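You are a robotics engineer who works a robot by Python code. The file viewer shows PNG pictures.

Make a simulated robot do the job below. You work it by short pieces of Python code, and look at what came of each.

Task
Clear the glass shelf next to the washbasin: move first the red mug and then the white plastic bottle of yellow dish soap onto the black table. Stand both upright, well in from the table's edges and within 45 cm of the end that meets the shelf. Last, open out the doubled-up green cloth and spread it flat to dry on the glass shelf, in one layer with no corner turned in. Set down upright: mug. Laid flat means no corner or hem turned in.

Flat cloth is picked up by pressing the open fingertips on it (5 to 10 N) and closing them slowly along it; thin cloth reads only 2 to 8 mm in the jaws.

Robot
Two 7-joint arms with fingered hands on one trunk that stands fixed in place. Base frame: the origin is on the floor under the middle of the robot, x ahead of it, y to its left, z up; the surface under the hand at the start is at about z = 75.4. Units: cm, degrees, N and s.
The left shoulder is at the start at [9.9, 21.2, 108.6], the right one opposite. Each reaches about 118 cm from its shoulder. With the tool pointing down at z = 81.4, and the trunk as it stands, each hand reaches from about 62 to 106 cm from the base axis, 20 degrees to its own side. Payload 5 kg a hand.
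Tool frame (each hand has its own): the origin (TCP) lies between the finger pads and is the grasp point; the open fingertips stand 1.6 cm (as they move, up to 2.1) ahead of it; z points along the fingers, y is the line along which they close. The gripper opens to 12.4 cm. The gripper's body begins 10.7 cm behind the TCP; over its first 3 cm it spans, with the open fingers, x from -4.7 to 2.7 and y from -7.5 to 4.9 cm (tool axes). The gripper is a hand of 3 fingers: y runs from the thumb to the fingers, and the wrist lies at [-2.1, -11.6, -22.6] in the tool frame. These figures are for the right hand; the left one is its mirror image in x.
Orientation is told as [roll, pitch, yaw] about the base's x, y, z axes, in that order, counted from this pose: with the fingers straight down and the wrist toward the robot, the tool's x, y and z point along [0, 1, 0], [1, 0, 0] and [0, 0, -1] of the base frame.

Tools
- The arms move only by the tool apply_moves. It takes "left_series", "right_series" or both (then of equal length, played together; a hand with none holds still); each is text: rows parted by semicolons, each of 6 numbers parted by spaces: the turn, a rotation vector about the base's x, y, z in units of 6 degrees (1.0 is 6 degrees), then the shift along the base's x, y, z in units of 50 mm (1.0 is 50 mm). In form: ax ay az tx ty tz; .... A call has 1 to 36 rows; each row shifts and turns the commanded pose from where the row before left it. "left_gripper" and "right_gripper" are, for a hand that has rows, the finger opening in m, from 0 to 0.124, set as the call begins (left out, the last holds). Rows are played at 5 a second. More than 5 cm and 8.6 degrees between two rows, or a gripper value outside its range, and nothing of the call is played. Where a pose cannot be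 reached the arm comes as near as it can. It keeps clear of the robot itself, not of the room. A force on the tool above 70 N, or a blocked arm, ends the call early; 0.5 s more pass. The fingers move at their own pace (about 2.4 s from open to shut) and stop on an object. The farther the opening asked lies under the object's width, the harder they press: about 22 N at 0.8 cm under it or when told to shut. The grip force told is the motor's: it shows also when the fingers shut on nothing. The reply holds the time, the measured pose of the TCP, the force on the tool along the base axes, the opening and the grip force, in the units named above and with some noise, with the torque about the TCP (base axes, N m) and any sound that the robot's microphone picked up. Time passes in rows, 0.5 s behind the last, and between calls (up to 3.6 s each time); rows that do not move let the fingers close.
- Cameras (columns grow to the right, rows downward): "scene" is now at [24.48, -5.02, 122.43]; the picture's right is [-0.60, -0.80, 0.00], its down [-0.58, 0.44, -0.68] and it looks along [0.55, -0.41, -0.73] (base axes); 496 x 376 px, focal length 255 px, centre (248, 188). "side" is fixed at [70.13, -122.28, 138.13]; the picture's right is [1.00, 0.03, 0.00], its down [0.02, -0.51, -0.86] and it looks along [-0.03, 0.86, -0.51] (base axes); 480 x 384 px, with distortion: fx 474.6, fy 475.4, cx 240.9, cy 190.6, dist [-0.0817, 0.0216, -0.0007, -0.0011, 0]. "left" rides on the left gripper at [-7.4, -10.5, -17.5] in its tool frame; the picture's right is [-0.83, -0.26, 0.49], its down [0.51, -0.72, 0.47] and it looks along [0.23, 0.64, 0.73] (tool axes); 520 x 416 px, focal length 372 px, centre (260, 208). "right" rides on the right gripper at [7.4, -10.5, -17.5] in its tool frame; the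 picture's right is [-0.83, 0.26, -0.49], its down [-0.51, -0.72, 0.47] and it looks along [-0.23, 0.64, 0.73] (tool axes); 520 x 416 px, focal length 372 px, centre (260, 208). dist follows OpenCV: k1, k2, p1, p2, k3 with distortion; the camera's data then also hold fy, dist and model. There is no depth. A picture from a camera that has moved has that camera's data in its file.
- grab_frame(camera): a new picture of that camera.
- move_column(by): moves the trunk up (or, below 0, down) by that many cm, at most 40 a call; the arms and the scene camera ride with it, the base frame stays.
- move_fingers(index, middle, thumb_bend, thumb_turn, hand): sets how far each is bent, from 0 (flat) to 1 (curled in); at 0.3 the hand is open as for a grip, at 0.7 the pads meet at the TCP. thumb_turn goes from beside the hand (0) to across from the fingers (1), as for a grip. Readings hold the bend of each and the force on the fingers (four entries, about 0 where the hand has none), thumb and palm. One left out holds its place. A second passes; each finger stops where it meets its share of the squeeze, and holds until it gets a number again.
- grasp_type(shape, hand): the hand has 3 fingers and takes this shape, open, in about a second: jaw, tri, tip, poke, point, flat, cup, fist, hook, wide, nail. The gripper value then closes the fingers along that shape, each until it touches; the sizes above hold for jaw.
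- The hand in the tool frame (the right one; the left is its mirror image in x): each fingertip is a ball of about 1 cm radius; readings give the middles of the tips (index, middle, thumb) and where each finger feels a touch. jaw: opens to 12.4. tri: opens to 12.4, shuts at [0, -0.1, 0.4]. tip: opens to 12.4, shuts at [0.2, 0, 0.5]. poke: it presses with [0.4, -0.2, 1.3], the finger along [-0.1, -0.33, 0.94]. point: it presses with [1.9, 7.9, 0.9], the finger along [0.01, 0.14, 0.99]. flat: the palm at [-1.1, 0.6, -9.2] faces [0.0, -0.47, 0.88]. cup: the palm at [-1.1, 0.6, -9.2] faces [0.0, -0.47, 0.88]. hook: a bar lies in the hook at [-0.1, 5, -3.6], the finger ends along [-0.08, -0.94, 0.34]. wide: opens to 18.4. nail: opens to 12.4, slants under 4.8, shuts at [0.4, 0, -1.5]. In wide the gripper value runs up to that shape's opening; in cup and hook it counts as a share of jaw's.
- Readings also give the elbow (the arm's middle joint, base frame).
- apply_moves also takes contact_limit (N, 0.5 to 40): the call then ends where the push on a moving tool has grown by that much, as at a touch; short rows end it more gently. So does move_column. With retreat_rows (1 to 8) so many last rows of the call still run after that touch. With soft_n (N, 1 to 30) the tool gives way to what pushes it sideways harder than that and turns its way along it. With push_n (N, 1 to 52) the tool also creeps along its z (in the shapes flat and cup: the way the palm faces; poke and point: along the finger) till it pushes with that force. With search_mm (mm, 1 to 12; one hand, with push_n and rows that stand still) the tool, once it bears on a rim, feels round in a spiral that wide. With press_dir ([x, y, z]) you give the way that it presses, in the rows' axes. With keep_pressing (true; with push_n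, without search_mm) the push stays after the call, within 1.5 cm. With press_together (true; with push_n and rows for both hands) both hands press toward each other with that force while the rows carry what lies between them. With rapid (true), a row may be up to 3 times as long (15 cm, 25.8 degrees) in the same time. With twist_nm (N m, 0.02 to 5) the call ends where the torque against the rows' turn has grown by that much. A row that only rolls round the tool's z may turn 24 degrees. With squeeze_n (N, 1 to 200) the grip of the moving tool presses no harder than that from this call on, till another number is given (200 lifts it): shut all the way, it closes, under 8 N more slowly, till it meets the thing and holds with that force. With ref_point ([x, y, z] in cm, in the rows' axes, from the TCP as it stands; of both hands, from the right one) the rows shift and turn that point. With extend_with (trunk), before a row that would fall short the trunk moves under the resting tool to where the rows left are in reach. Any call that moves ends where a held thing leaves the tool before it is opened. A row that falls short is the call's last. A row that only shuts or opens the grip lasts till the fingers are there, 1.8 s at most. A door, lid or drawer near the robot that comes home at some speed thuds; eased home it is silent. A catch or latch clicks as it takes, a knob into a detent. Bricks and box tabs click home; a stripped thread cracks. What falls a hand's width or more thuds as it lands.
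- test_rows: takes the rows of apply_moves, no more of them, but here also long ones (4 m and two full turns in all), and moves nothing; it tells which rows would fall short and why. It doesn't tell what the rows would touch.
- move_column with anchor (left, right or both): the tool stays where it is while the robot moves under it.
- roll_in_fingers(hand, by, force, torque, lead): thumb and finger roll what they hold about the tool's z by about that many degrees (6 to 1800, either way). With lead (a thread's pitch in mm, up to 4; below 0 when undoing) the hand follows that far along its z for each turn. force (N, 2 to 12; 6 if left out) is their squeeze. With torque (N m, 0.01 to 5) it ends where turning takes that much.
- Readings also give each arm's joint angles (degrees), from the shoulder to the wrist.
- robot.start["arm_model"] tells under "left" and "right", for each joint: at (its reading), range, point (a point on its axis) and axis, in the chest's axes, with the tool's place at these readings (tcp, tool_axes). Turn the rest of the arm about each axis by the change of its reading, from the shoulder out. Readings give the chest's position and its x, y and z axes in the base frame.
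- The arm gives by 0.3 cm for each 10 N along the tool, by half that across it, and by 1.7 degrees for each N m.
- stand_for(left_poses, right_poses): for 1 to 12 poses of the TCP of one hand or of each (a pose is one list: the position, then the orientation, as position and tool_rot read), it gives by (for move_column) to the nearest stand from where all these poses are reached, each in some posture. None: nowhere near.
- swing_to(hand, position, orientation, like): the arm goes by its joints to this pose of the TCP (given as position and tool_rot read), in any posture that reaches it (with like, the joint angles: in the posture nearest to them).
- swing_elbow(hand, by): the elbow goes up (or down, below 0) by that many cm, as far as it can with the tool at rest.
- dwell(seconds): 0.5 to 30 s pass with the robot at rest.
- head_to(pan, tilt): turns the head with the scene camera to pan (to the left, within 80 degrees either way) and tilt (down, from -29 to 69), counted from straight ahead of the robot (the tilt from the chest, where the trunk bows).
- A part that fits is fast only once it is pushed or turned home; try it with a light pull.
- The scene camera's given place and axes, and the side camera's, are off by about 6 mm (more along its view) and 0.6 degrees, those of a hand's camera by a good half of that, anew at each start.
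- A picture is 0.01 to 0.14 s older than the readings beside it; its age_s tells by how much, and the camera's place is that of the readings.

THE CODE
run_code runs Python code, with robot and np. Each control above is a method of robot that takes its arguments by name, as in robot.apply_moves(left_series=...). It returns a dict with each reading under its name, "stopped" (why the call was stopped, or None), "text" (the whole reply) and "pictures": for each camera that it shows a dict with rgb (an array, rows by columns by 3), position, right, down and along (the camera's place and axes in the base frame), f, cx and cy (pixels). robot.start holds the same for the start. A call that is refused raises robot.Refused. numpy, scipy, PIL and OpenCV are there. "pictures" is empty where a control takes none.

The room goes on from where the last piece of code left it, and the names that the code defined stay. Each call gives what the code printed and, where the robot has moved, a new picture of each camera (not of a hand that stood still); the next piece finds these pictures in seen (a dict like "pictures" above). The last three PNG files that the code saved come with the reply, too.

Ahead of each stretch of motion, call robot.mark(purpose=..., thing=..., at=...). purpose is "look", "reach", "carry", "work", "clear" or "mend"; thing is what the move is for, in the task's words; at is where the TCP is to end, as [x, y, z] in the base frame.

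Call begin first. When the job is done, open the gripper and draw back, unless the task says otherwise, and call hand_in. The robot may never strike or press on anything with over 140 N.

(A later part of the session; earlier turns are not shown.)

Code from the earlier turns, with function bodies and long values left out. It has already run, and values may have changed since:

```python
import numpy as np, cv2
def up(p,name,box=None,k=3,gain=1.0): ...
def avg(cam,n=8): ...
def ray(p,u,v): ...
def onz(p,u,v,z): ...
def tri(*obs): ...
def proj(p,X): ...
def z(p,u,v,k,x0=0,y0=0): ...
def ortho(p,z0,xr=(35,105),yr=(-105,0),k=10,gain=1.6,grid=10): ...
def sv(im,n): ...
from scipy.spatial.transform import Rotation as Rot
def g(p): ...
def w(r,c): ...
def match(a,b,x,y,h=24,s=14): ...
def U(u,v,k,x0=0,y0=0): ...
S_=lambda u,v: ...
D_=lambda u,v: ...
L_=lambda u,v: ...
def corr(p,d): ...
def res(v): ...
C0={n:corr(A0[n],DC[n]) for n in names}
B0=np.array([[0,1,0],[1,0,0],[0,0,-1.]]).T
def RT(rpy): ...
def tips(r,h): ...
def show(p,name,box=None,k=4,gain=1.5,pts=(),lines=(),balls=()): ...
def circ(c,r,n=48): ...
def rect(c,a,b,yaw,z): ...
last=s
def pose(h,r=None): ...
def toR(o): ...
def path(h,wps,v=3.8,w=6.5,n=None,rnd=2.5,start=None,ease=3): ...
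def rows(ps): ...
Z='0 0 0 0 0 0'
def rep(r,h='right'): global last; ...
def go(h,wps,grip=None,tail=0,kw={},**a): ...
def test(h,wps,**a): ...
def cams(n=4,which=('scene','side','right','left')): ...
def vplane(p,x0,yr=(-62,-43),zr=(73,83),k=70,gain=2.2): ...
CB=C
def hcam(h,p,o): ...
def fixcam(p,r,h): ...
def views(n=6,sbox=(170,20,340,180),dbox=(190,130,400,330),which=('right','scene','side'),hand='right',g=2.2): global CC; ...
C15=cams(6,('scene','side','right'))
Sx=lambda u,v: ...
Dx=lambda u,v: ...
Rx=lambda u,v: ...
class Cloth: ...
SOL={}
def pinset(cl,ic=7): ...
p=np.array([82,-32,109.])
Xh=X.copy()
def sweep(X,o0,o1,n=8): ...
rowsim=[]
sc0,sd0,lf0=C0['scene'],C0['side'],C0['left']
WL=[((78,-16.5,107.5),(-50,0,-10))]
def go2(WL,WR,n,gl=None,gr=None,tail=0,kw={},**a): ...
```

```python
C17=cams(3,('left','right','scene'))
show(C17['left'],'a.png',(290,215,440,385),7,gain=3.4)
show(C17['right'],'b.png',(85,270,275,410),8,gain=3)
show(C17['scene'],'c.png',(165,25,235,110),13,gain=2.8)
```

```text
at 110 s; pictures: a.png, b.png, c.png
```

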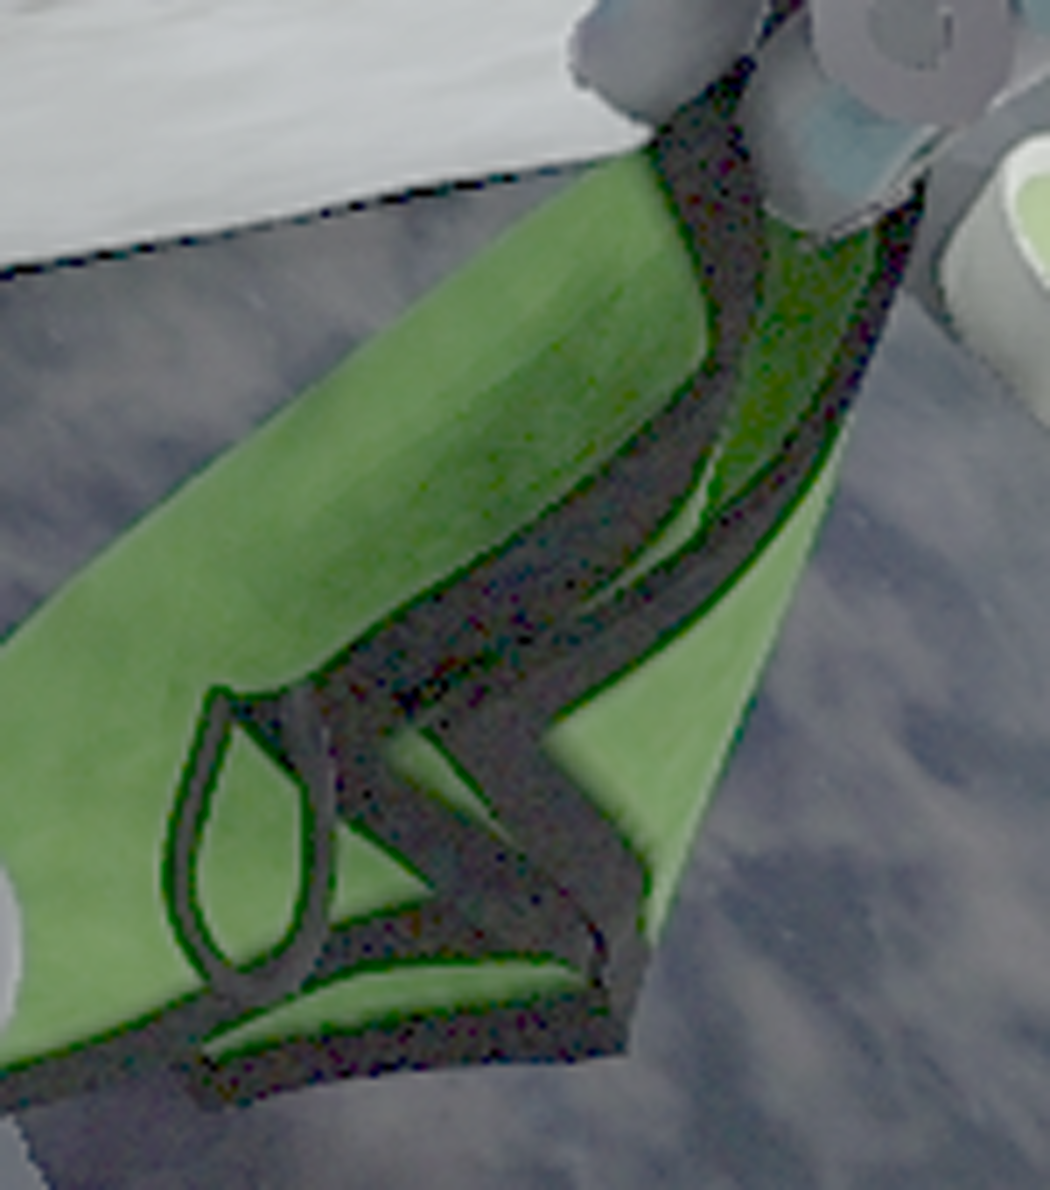

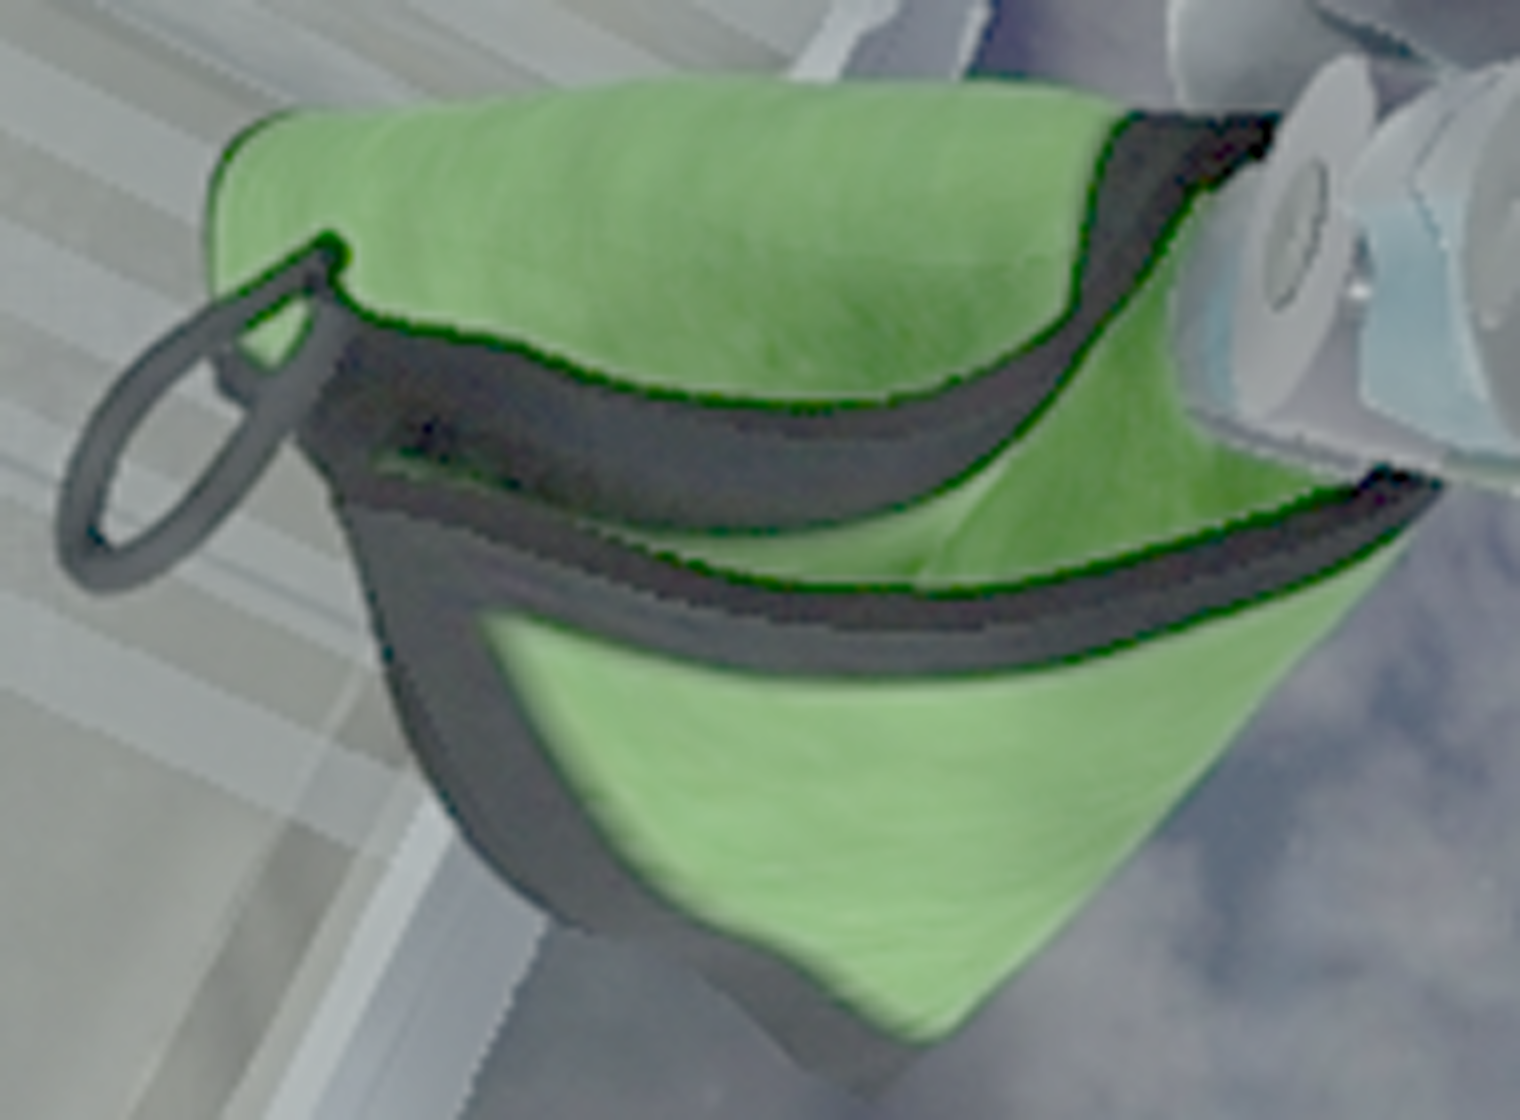

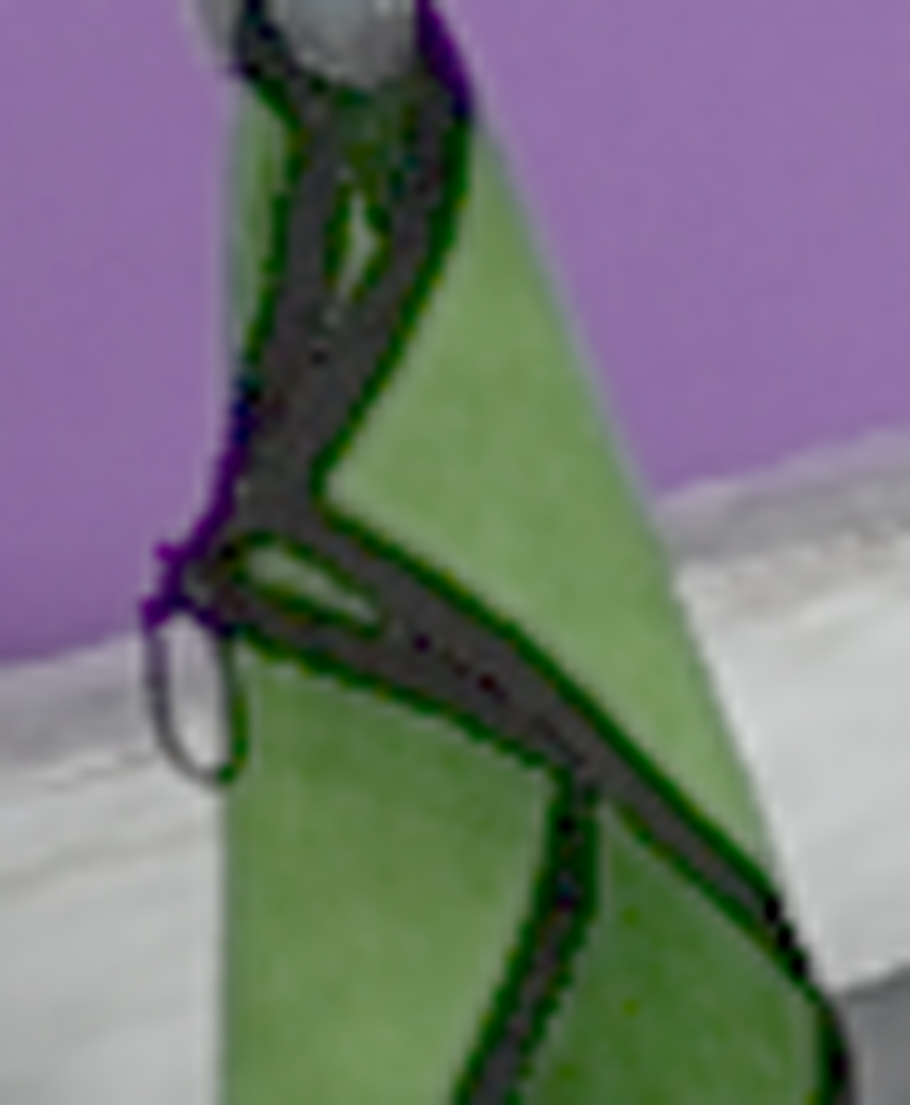

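```python
lf,rt,sc=C17['left'],C17['right'],C17['scene']
Lx=lambda u,v:(lf,*U(u,v,7,290,215));Rx=lambda u,v:(rt,*U(u,v,8,85,270));Sx=lambda u,v:(sc,*U(u,v,13,165,25))
F={'loop a':(Lx(220,695),Rx(328,245),Sx(165,552)),'loop b':(Lx(305,690),Rx(335,320)),'loop end':(Lx(250,995),Rx(100,580),Sx(218,780)),
'A tip':(Lx(255,705),Rx(320,310),Sx(175,575)),'A green':(Lx(385,750),Sx(230,570)),'B tip':(Lx(405,705),Rx(350,485),Sx(240,510)),'B green':(Lx(545,738),Rx(487,618),Sx(320,497))}
for k_,o in F.items(): print(k_,tri(*o),tri(*o[:2])[0])
def curve(c1,pts1,c2,pts2):
    # match two polylines by epipolar closeness
    P2=np.array([q[1:] for q in pts2]);t=np.linspace(0,len(P2)-1,150);Q=np.c_[np.interp(t,range(len(P2)),P2[:,0]),np.interp(t,range(len(P2)),P2[:,1])]
    for a in pts1:
        best=min((tri(a,(c2,*q)) for q in Q),key=lambda x:x[1][0]);print('  ',best)
print('A long hem edge');curve(lf,[Lx(270,745),Lx(340,825),Lx(432,890)],sc,[Sx(160,590),Sx(240,640),Sx(400,700),Sx(555,770)])
print('B long hem inner');curve(lf,[Lx(580,785),Lx(620,830),Lx(650,880)],sc,[Sx(320,497),Sx(440,570),Sx(600,720),Sx(780,900)])
print('A short hem edge');curve(lf,[Lx(380,630),Lx(480,555),Lx(580,480),Lx(680,400)],rt,[Rx(360,315),Rx(500,340),Rx(620,390),Rx(800,405),Rx(930,390),Rx(1060,320)])
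```

```text
loop a (array([ 77.92, -25.82, 100.71]), [0.36, 0.13, 0.33]) [ 78.06 -25.87 100.08]
loop b (array([ 77.41, -26.16, 101.13]), [0.08, 0.08]) [ 77.41 -26.16 101.13]
loop end (array([ 75.25, -25.44,  98.32]), [0.12, 0.27, 0.3]) [ 75.25 -25.74  97.87]
A tip (array([ 77.58, -25.99, 100.6 ]), [0.11, 0.04, 0.08]) [ 77.62 -26.05 100.35]
A green (array([ 76.38, -26.57, 101.11]), [0.13, 0.13]) [ 76.38 -26.57 101.11]
B tip (array([ 76.47, -26.81, 101.81]), [0.13, 0.11, 0.05]) [ 76.48 -26.8  101.77]
B green (array([ 75.83, -28.13, 101.95]), [0.15, 0.14, 0.14]) [ 75.83 -28.28 101.8 ]
A long hem edge
   (array([ 77.12, -25.94, 100.34]), [0.0, 0.0])
   (array([ 76.15, -26.65,  99.83]), [0.0, 0.0])
   (array([ 75.26, -27.87,  99.2 ]), [0.0, 0.0])
B long hem inner
   (array([ 75.29, -29.04, 101.08]), [0.0, 0.0])
   (array([ 74.7 , -29.28, 100.94]), [0.03, 0.03])
   (array([ 74.02, -28.98, 101.2 ]), [0.03, 0.03])
A short hem edge
   (array([ 78.13, -28.52, 100.16]), [0.03, 0.03])
   (array([ 77.7 , -28.21, 102.67]), [0.03, 0.03])
   (array([ 77.27, -27.78, 105.01]), [0.04, 0.04])
   (array([ 76.95, -27.53, 107.  ]), [0.02, 0.02])
at 110 s; pictures: none, as the robot has not moved
```

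```python
def ori(y,z):
    z=np.array(z,float);z/=np.linalg.norm(z);y=np.array(y,float);y-=z*(y@z);y/=np.linalg.norm(y)
    return Rot.from_matrix(np.c_[np.cross(y,z),y,z]@B0.T)
OL=ori((0.75,-0.35,-0.56),(-0.5,-0.85,-0.14));print(OL.as_euler('xyz',degrees=True))
W=[((79,-22.8,101.1),OL)]
robot.mark(purpose='reach',thing='green cloth',at=[76.9,-26.8,100.4])
r=go('left',W,grip=0.03,v=2.5,w=5,ease=2)
C18=cams(2,('left','right','scene'))
tp=tips(r,'left');print(tp.round(1))
show(C18['left'],'a.png',(190,170,440,416),4.5,gain=3.2,balls=tp,pts=[(77.58,-25.99,100.6),(76.47,-26.81,101.81)])
show(C18['right'],'b.png',(0,200,275,410),5.5,gain=2.8,balls=tp,pts=[(77.58,-25.99,100.6),(76.47,-26.81,101.81)])
show(C18['scene'],'c.png',(130,25,235,110),11,gain=2.6,balls=tp)
```

```text
[-80.2302146   34.0741642  -24.95524849]
t 113.4 stopped None {'position': [78.95, -22.72, 100.89], 'tool_rot': [-80.4, 34.2, -25.0], 'force': [-0.1, 0.9, 0.6], 'torque': [0.06, 0.03, 0.02], 'grip_width': 3.05, 'finger_force': 0.1, 'finger forces': [0.0, 0.0, 0.1, 0.0, 0.0, 0.0], 'joint angles': [96.0, 10.3, -40.1, 83.5, 85.8, -70.8, 79.1], 'elbow': [52.32, 27.14, 86.88]}
[[ 81.  -24.4 100. ]
 [ 79.9 -23.3  98.2]
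 [ 76.9 -22.1 102.3]]
at 116 s; pictures: scene, left, side, a.png, b.png, c.png
```

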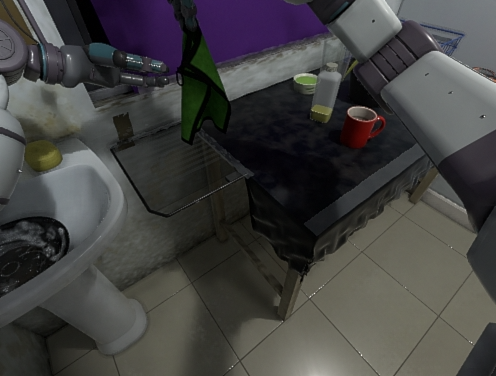

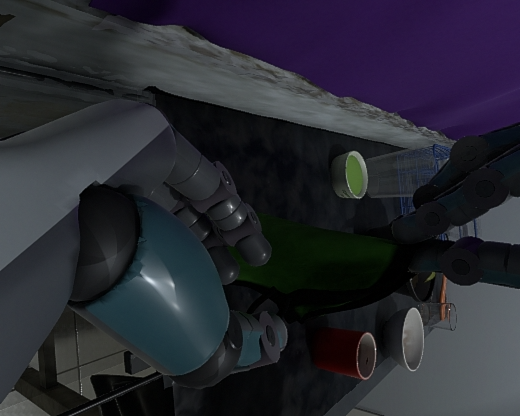

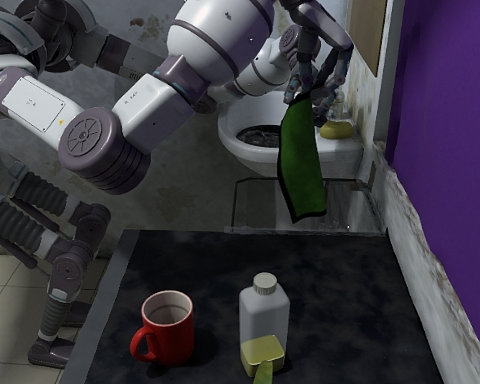

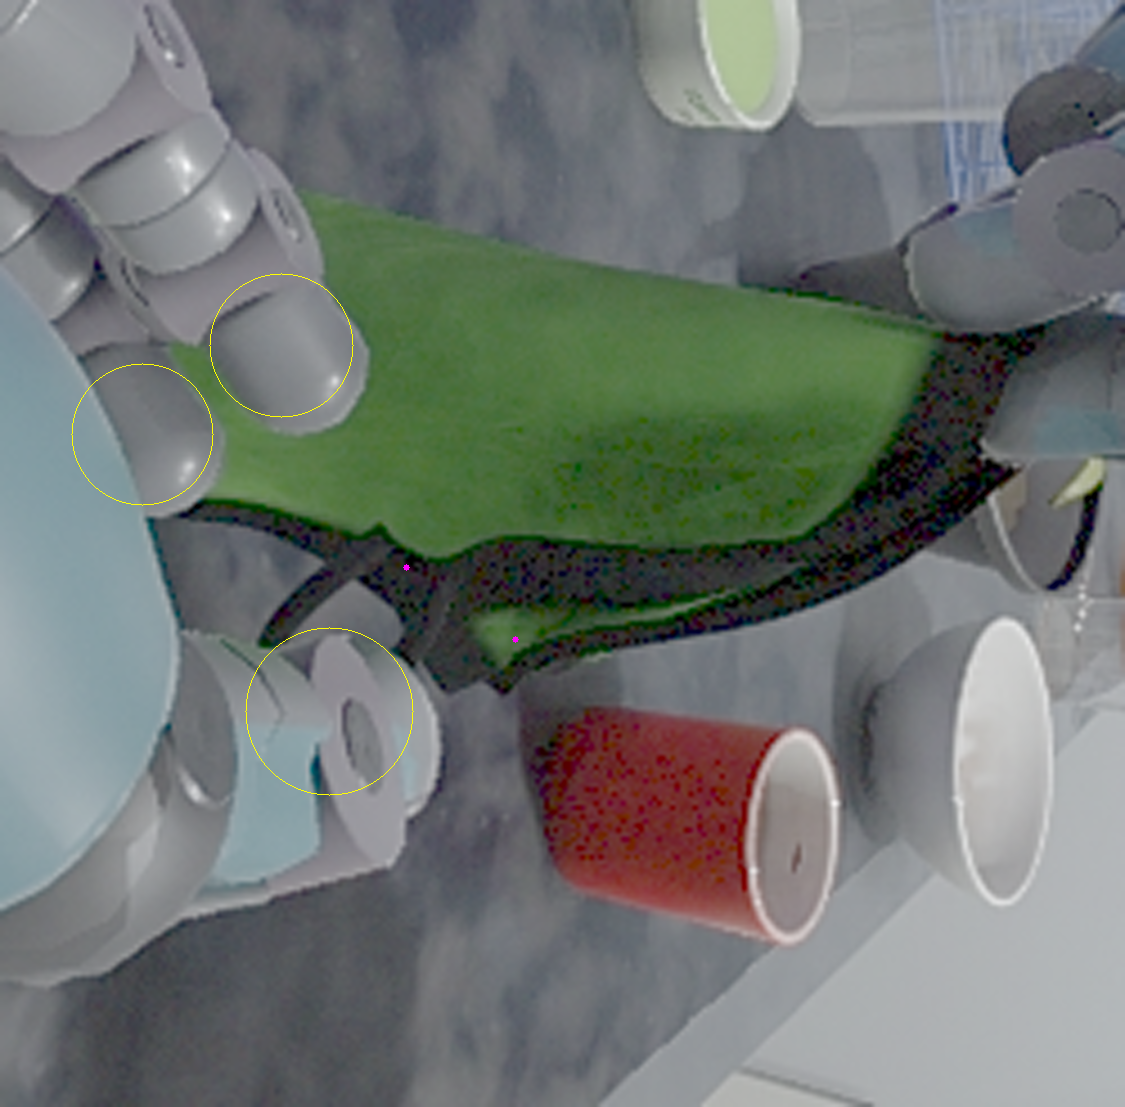

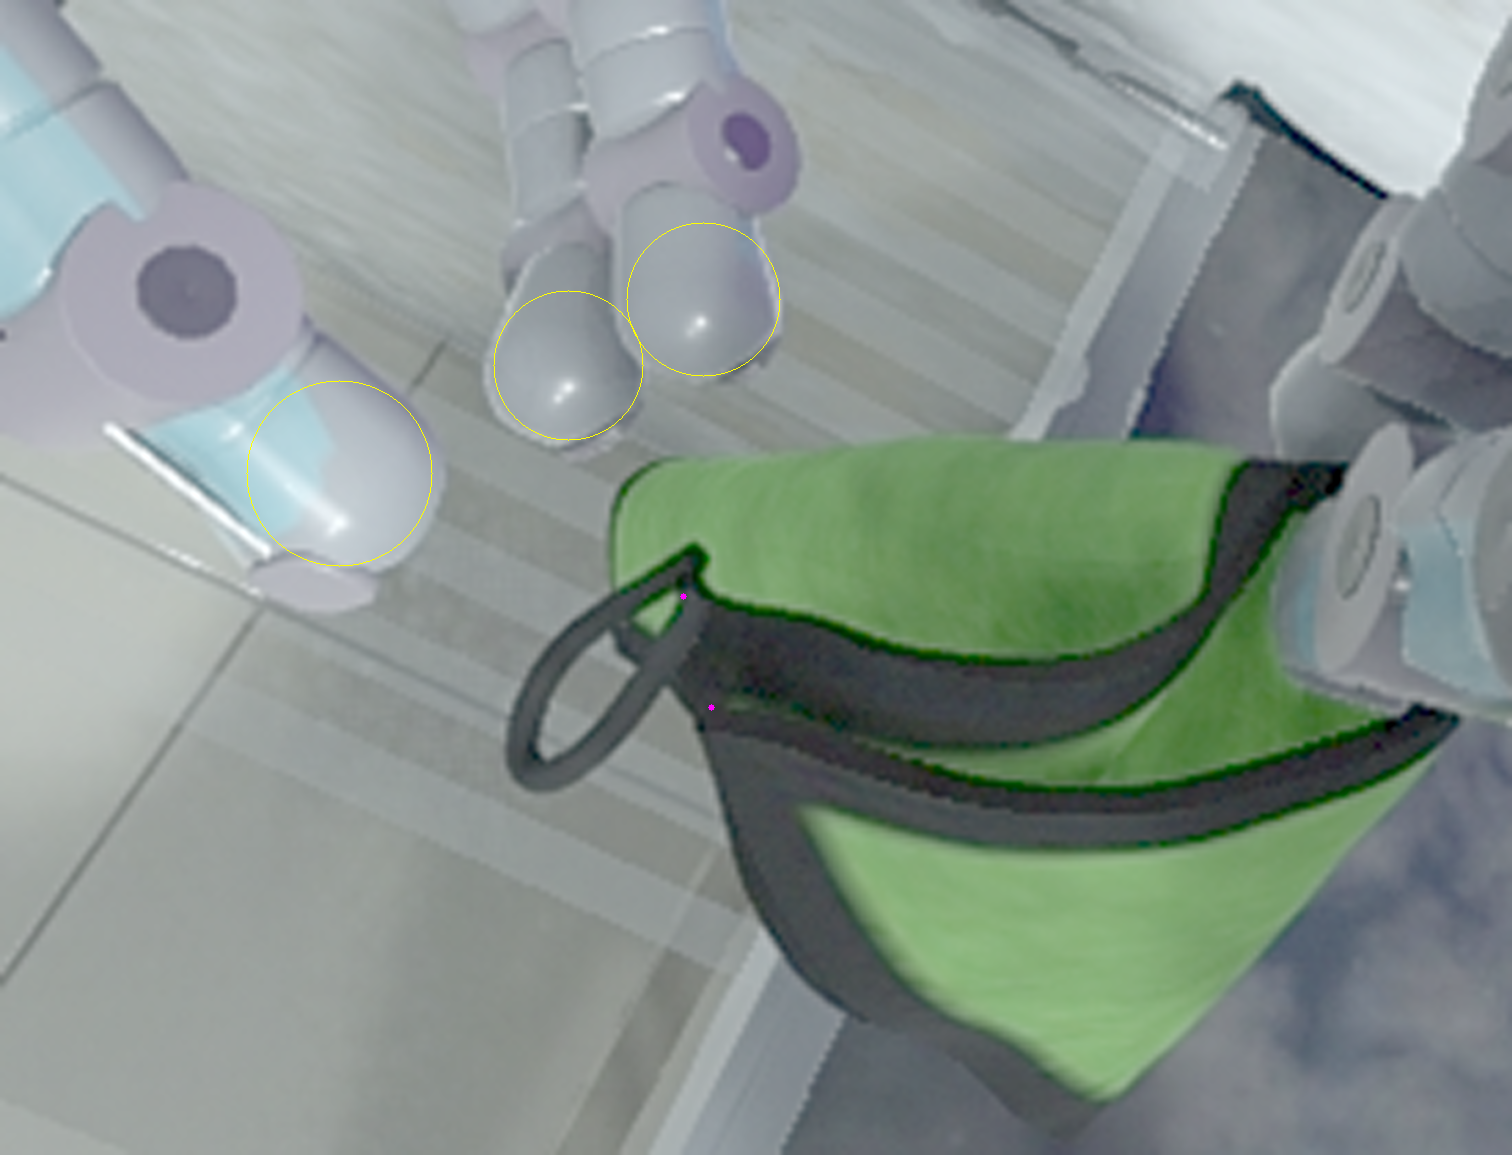

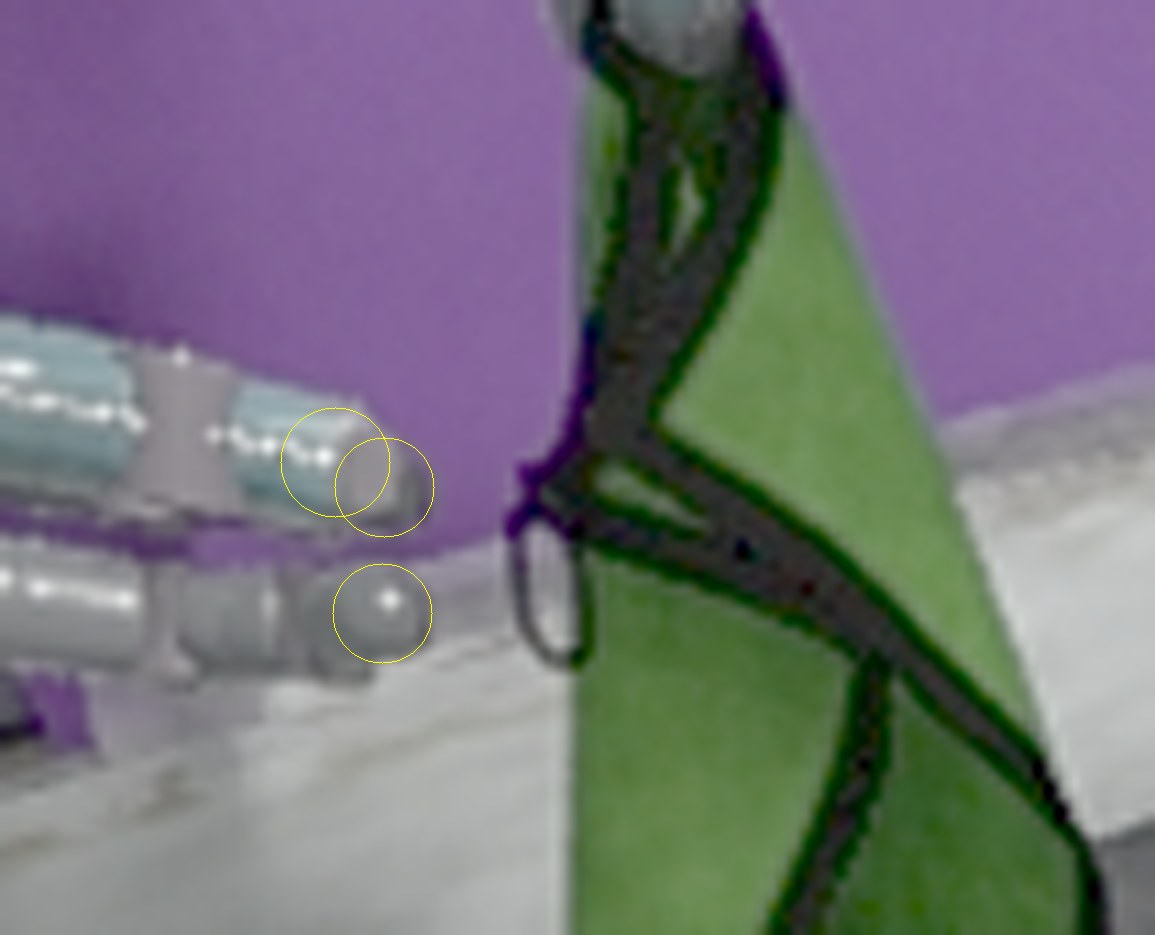

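```python
r=rep(robot.swing_elbow(hand='left',by=16),'left')
print(r['text'][:200])
C19=cams(3,('left','right'))
tp=tips(r,'left');print(tp.round(2))
show(C19['left'],'a.png',(205,225,345,345),10,gain=3.6,balls=tp,pts=[(77.58,-25.99,100.6),(76.47,-26.81,101.81)])
show(C19['right'],'b.png',(30,230,190,380),8,gain=3.2,balls=tp,pts=[(77.58,-25.99,100.6),(76.47,-26.81,101.81)])
```

```text
t 122.6 stopped None {'position': [78.91, -22.66, 101.1], 'tool_rot': [-80.4, 34.2, -25.0], 'force': [-0.1, 0.4, 0.7], 'torque': [-0.02, -0.03, 0.0], 'grip_width': 3.05, 'finger_force': 0.1, 'finger forces': [0.1, 0.1, 0.0, 0.1, 0.0, 0.1], 'joint angles': [117.9, 23.4, -77.0, 83.7, 118.0, -44.6, 72.8], 'elbow': [54.74, 37.24, 102.75]}
t: 122.6
left_position: [78.91, -22.66, 101.1]
left_tool_rot: [-80.4, 34.2, -25.0]
left_force: [-0.1, 0.4, 0.7]
left_torque: [-0.02, -0.03, 0.0]
left_grip_width: 3.05
left_finger_force: 0.1
left_shape
[[ 80.94 -24.29 100.26]
 [ 79.83 -23.27  98.42]
 [ 76.83 -22.06 102.54]]
at 126 s; pictures: scene, side, a.png, b.png
```

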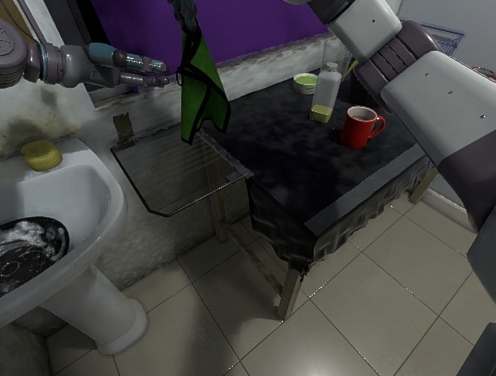

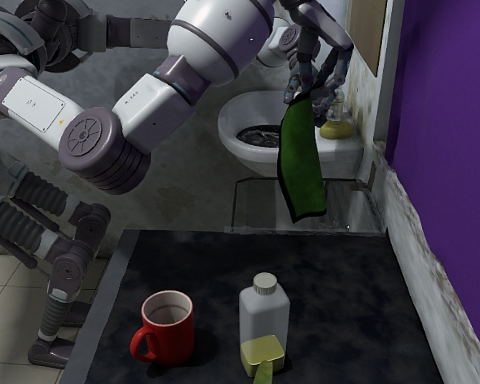

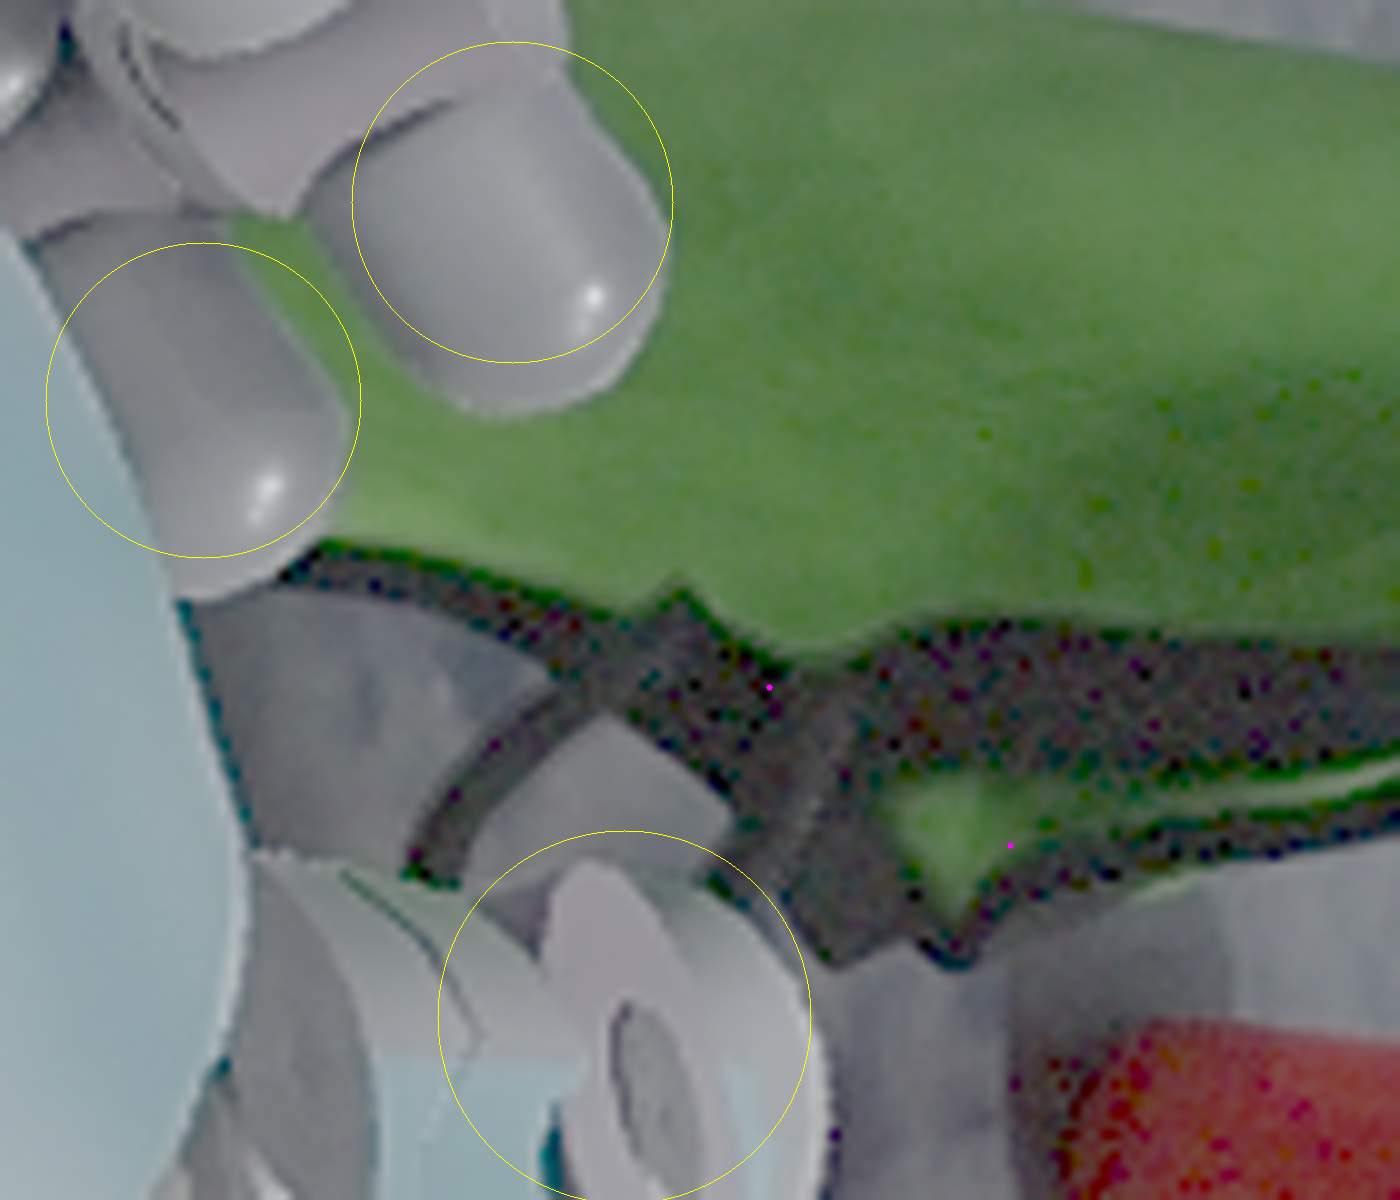

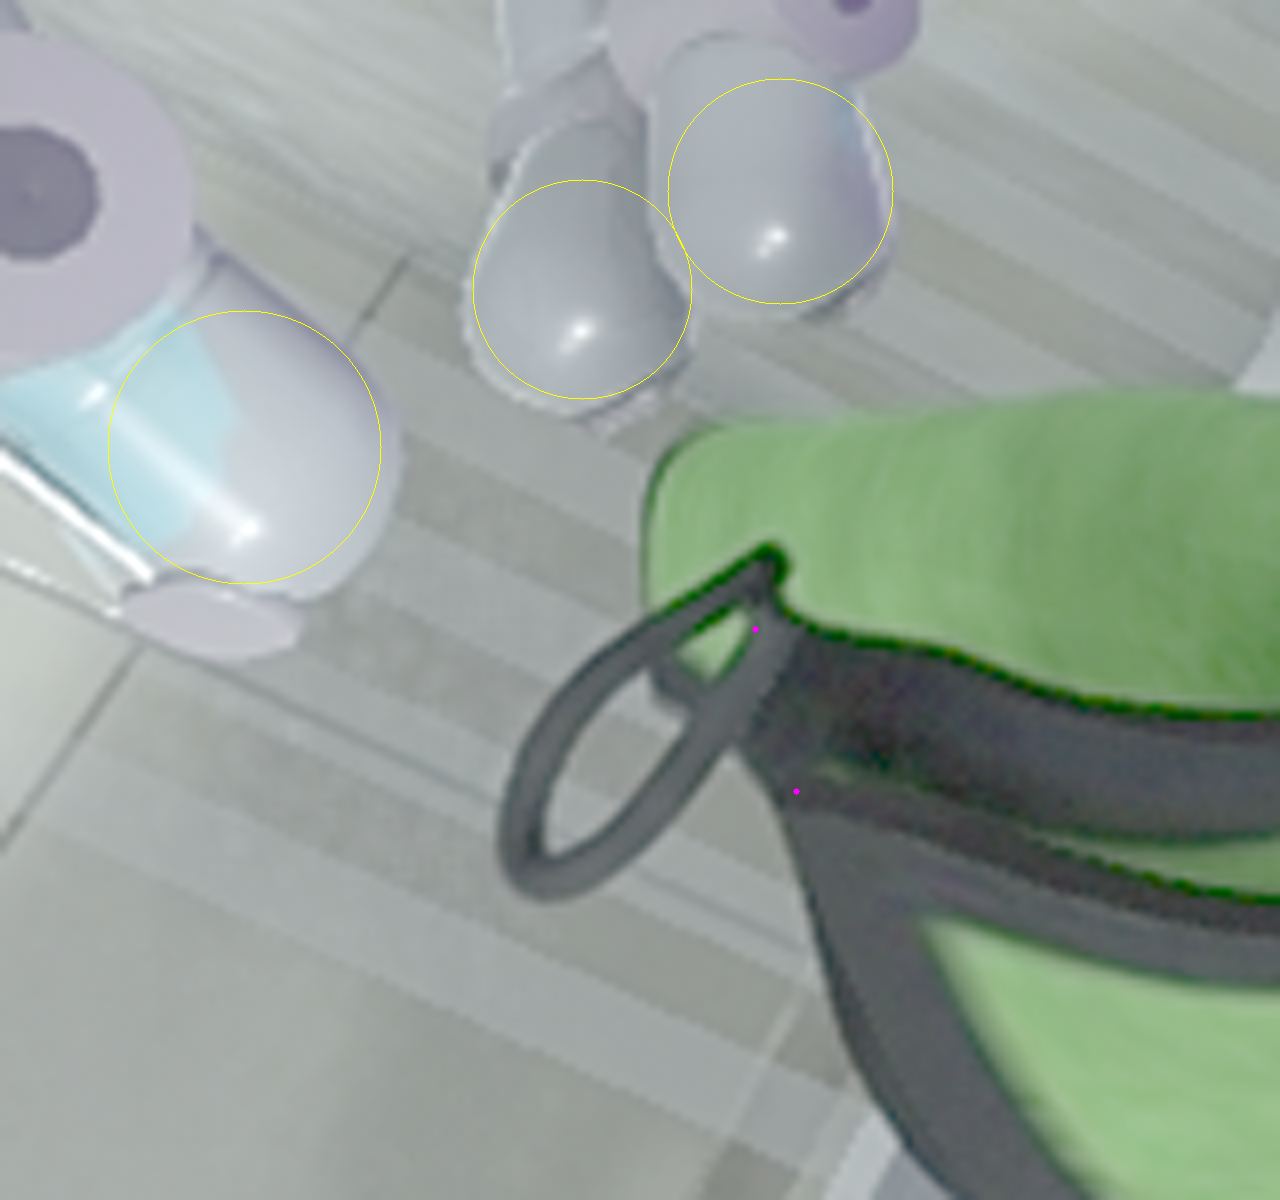

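```python
def tool(h,d,r=None):
    p,R=pose(h,r);return p+(R.as_matrix()@B0)@np.array(d,float)
W=[(tool('left',(0.4,0.8,2.0)),None),(tool('left',(0.1,0.8,4.7)),None)]
r=go('left',W,grip=0.015,v=0.9,ease=2,rnd=0.5)
def close_views(n=2,pts=()):
    C=cams(n,('left','right','scene'));tp=tips(last,'left');print(tp.round(2))
    show(C['left'],'a.png',(205,205,375,365),8,gain=3.6,pts=pts)
    show(C['right'],'b.png',(50,230,250,400),7,gain=3.2,pts=pts)
    show(C['scene'],'c.png',(140,25,235,110),11,gain=2.6)
    return C
C20=close_views()
```

```text
t 132.0 stopped None {'position': [76.98, -26.92, 99.95], 'tool_rot': [-80.4, 34.3, -24.8], 'force': [0.6, 0.5, 0.2], 'torque': [-0.02, 0.03, 0.04], 'grip_width': 1.44, 'finger_force': 0.1, 'finger forces': [0.0, 0.0, 0.0, 0.0, 0.0, 0.0], 'joint angles': [117.8, 20.5, -78.6, 84.7, 114.5, -41.4, 76.7], 'elbow': [55.39, 34.64, 102.54]}
[[ 78.39 -28.22  99.54]
 [ 77.29 -27.28  97.67]
 [ 75.41 -26.63 100.89]]
at 135 s; pictures: scene, left, side, a.png, b.png, c.png
```

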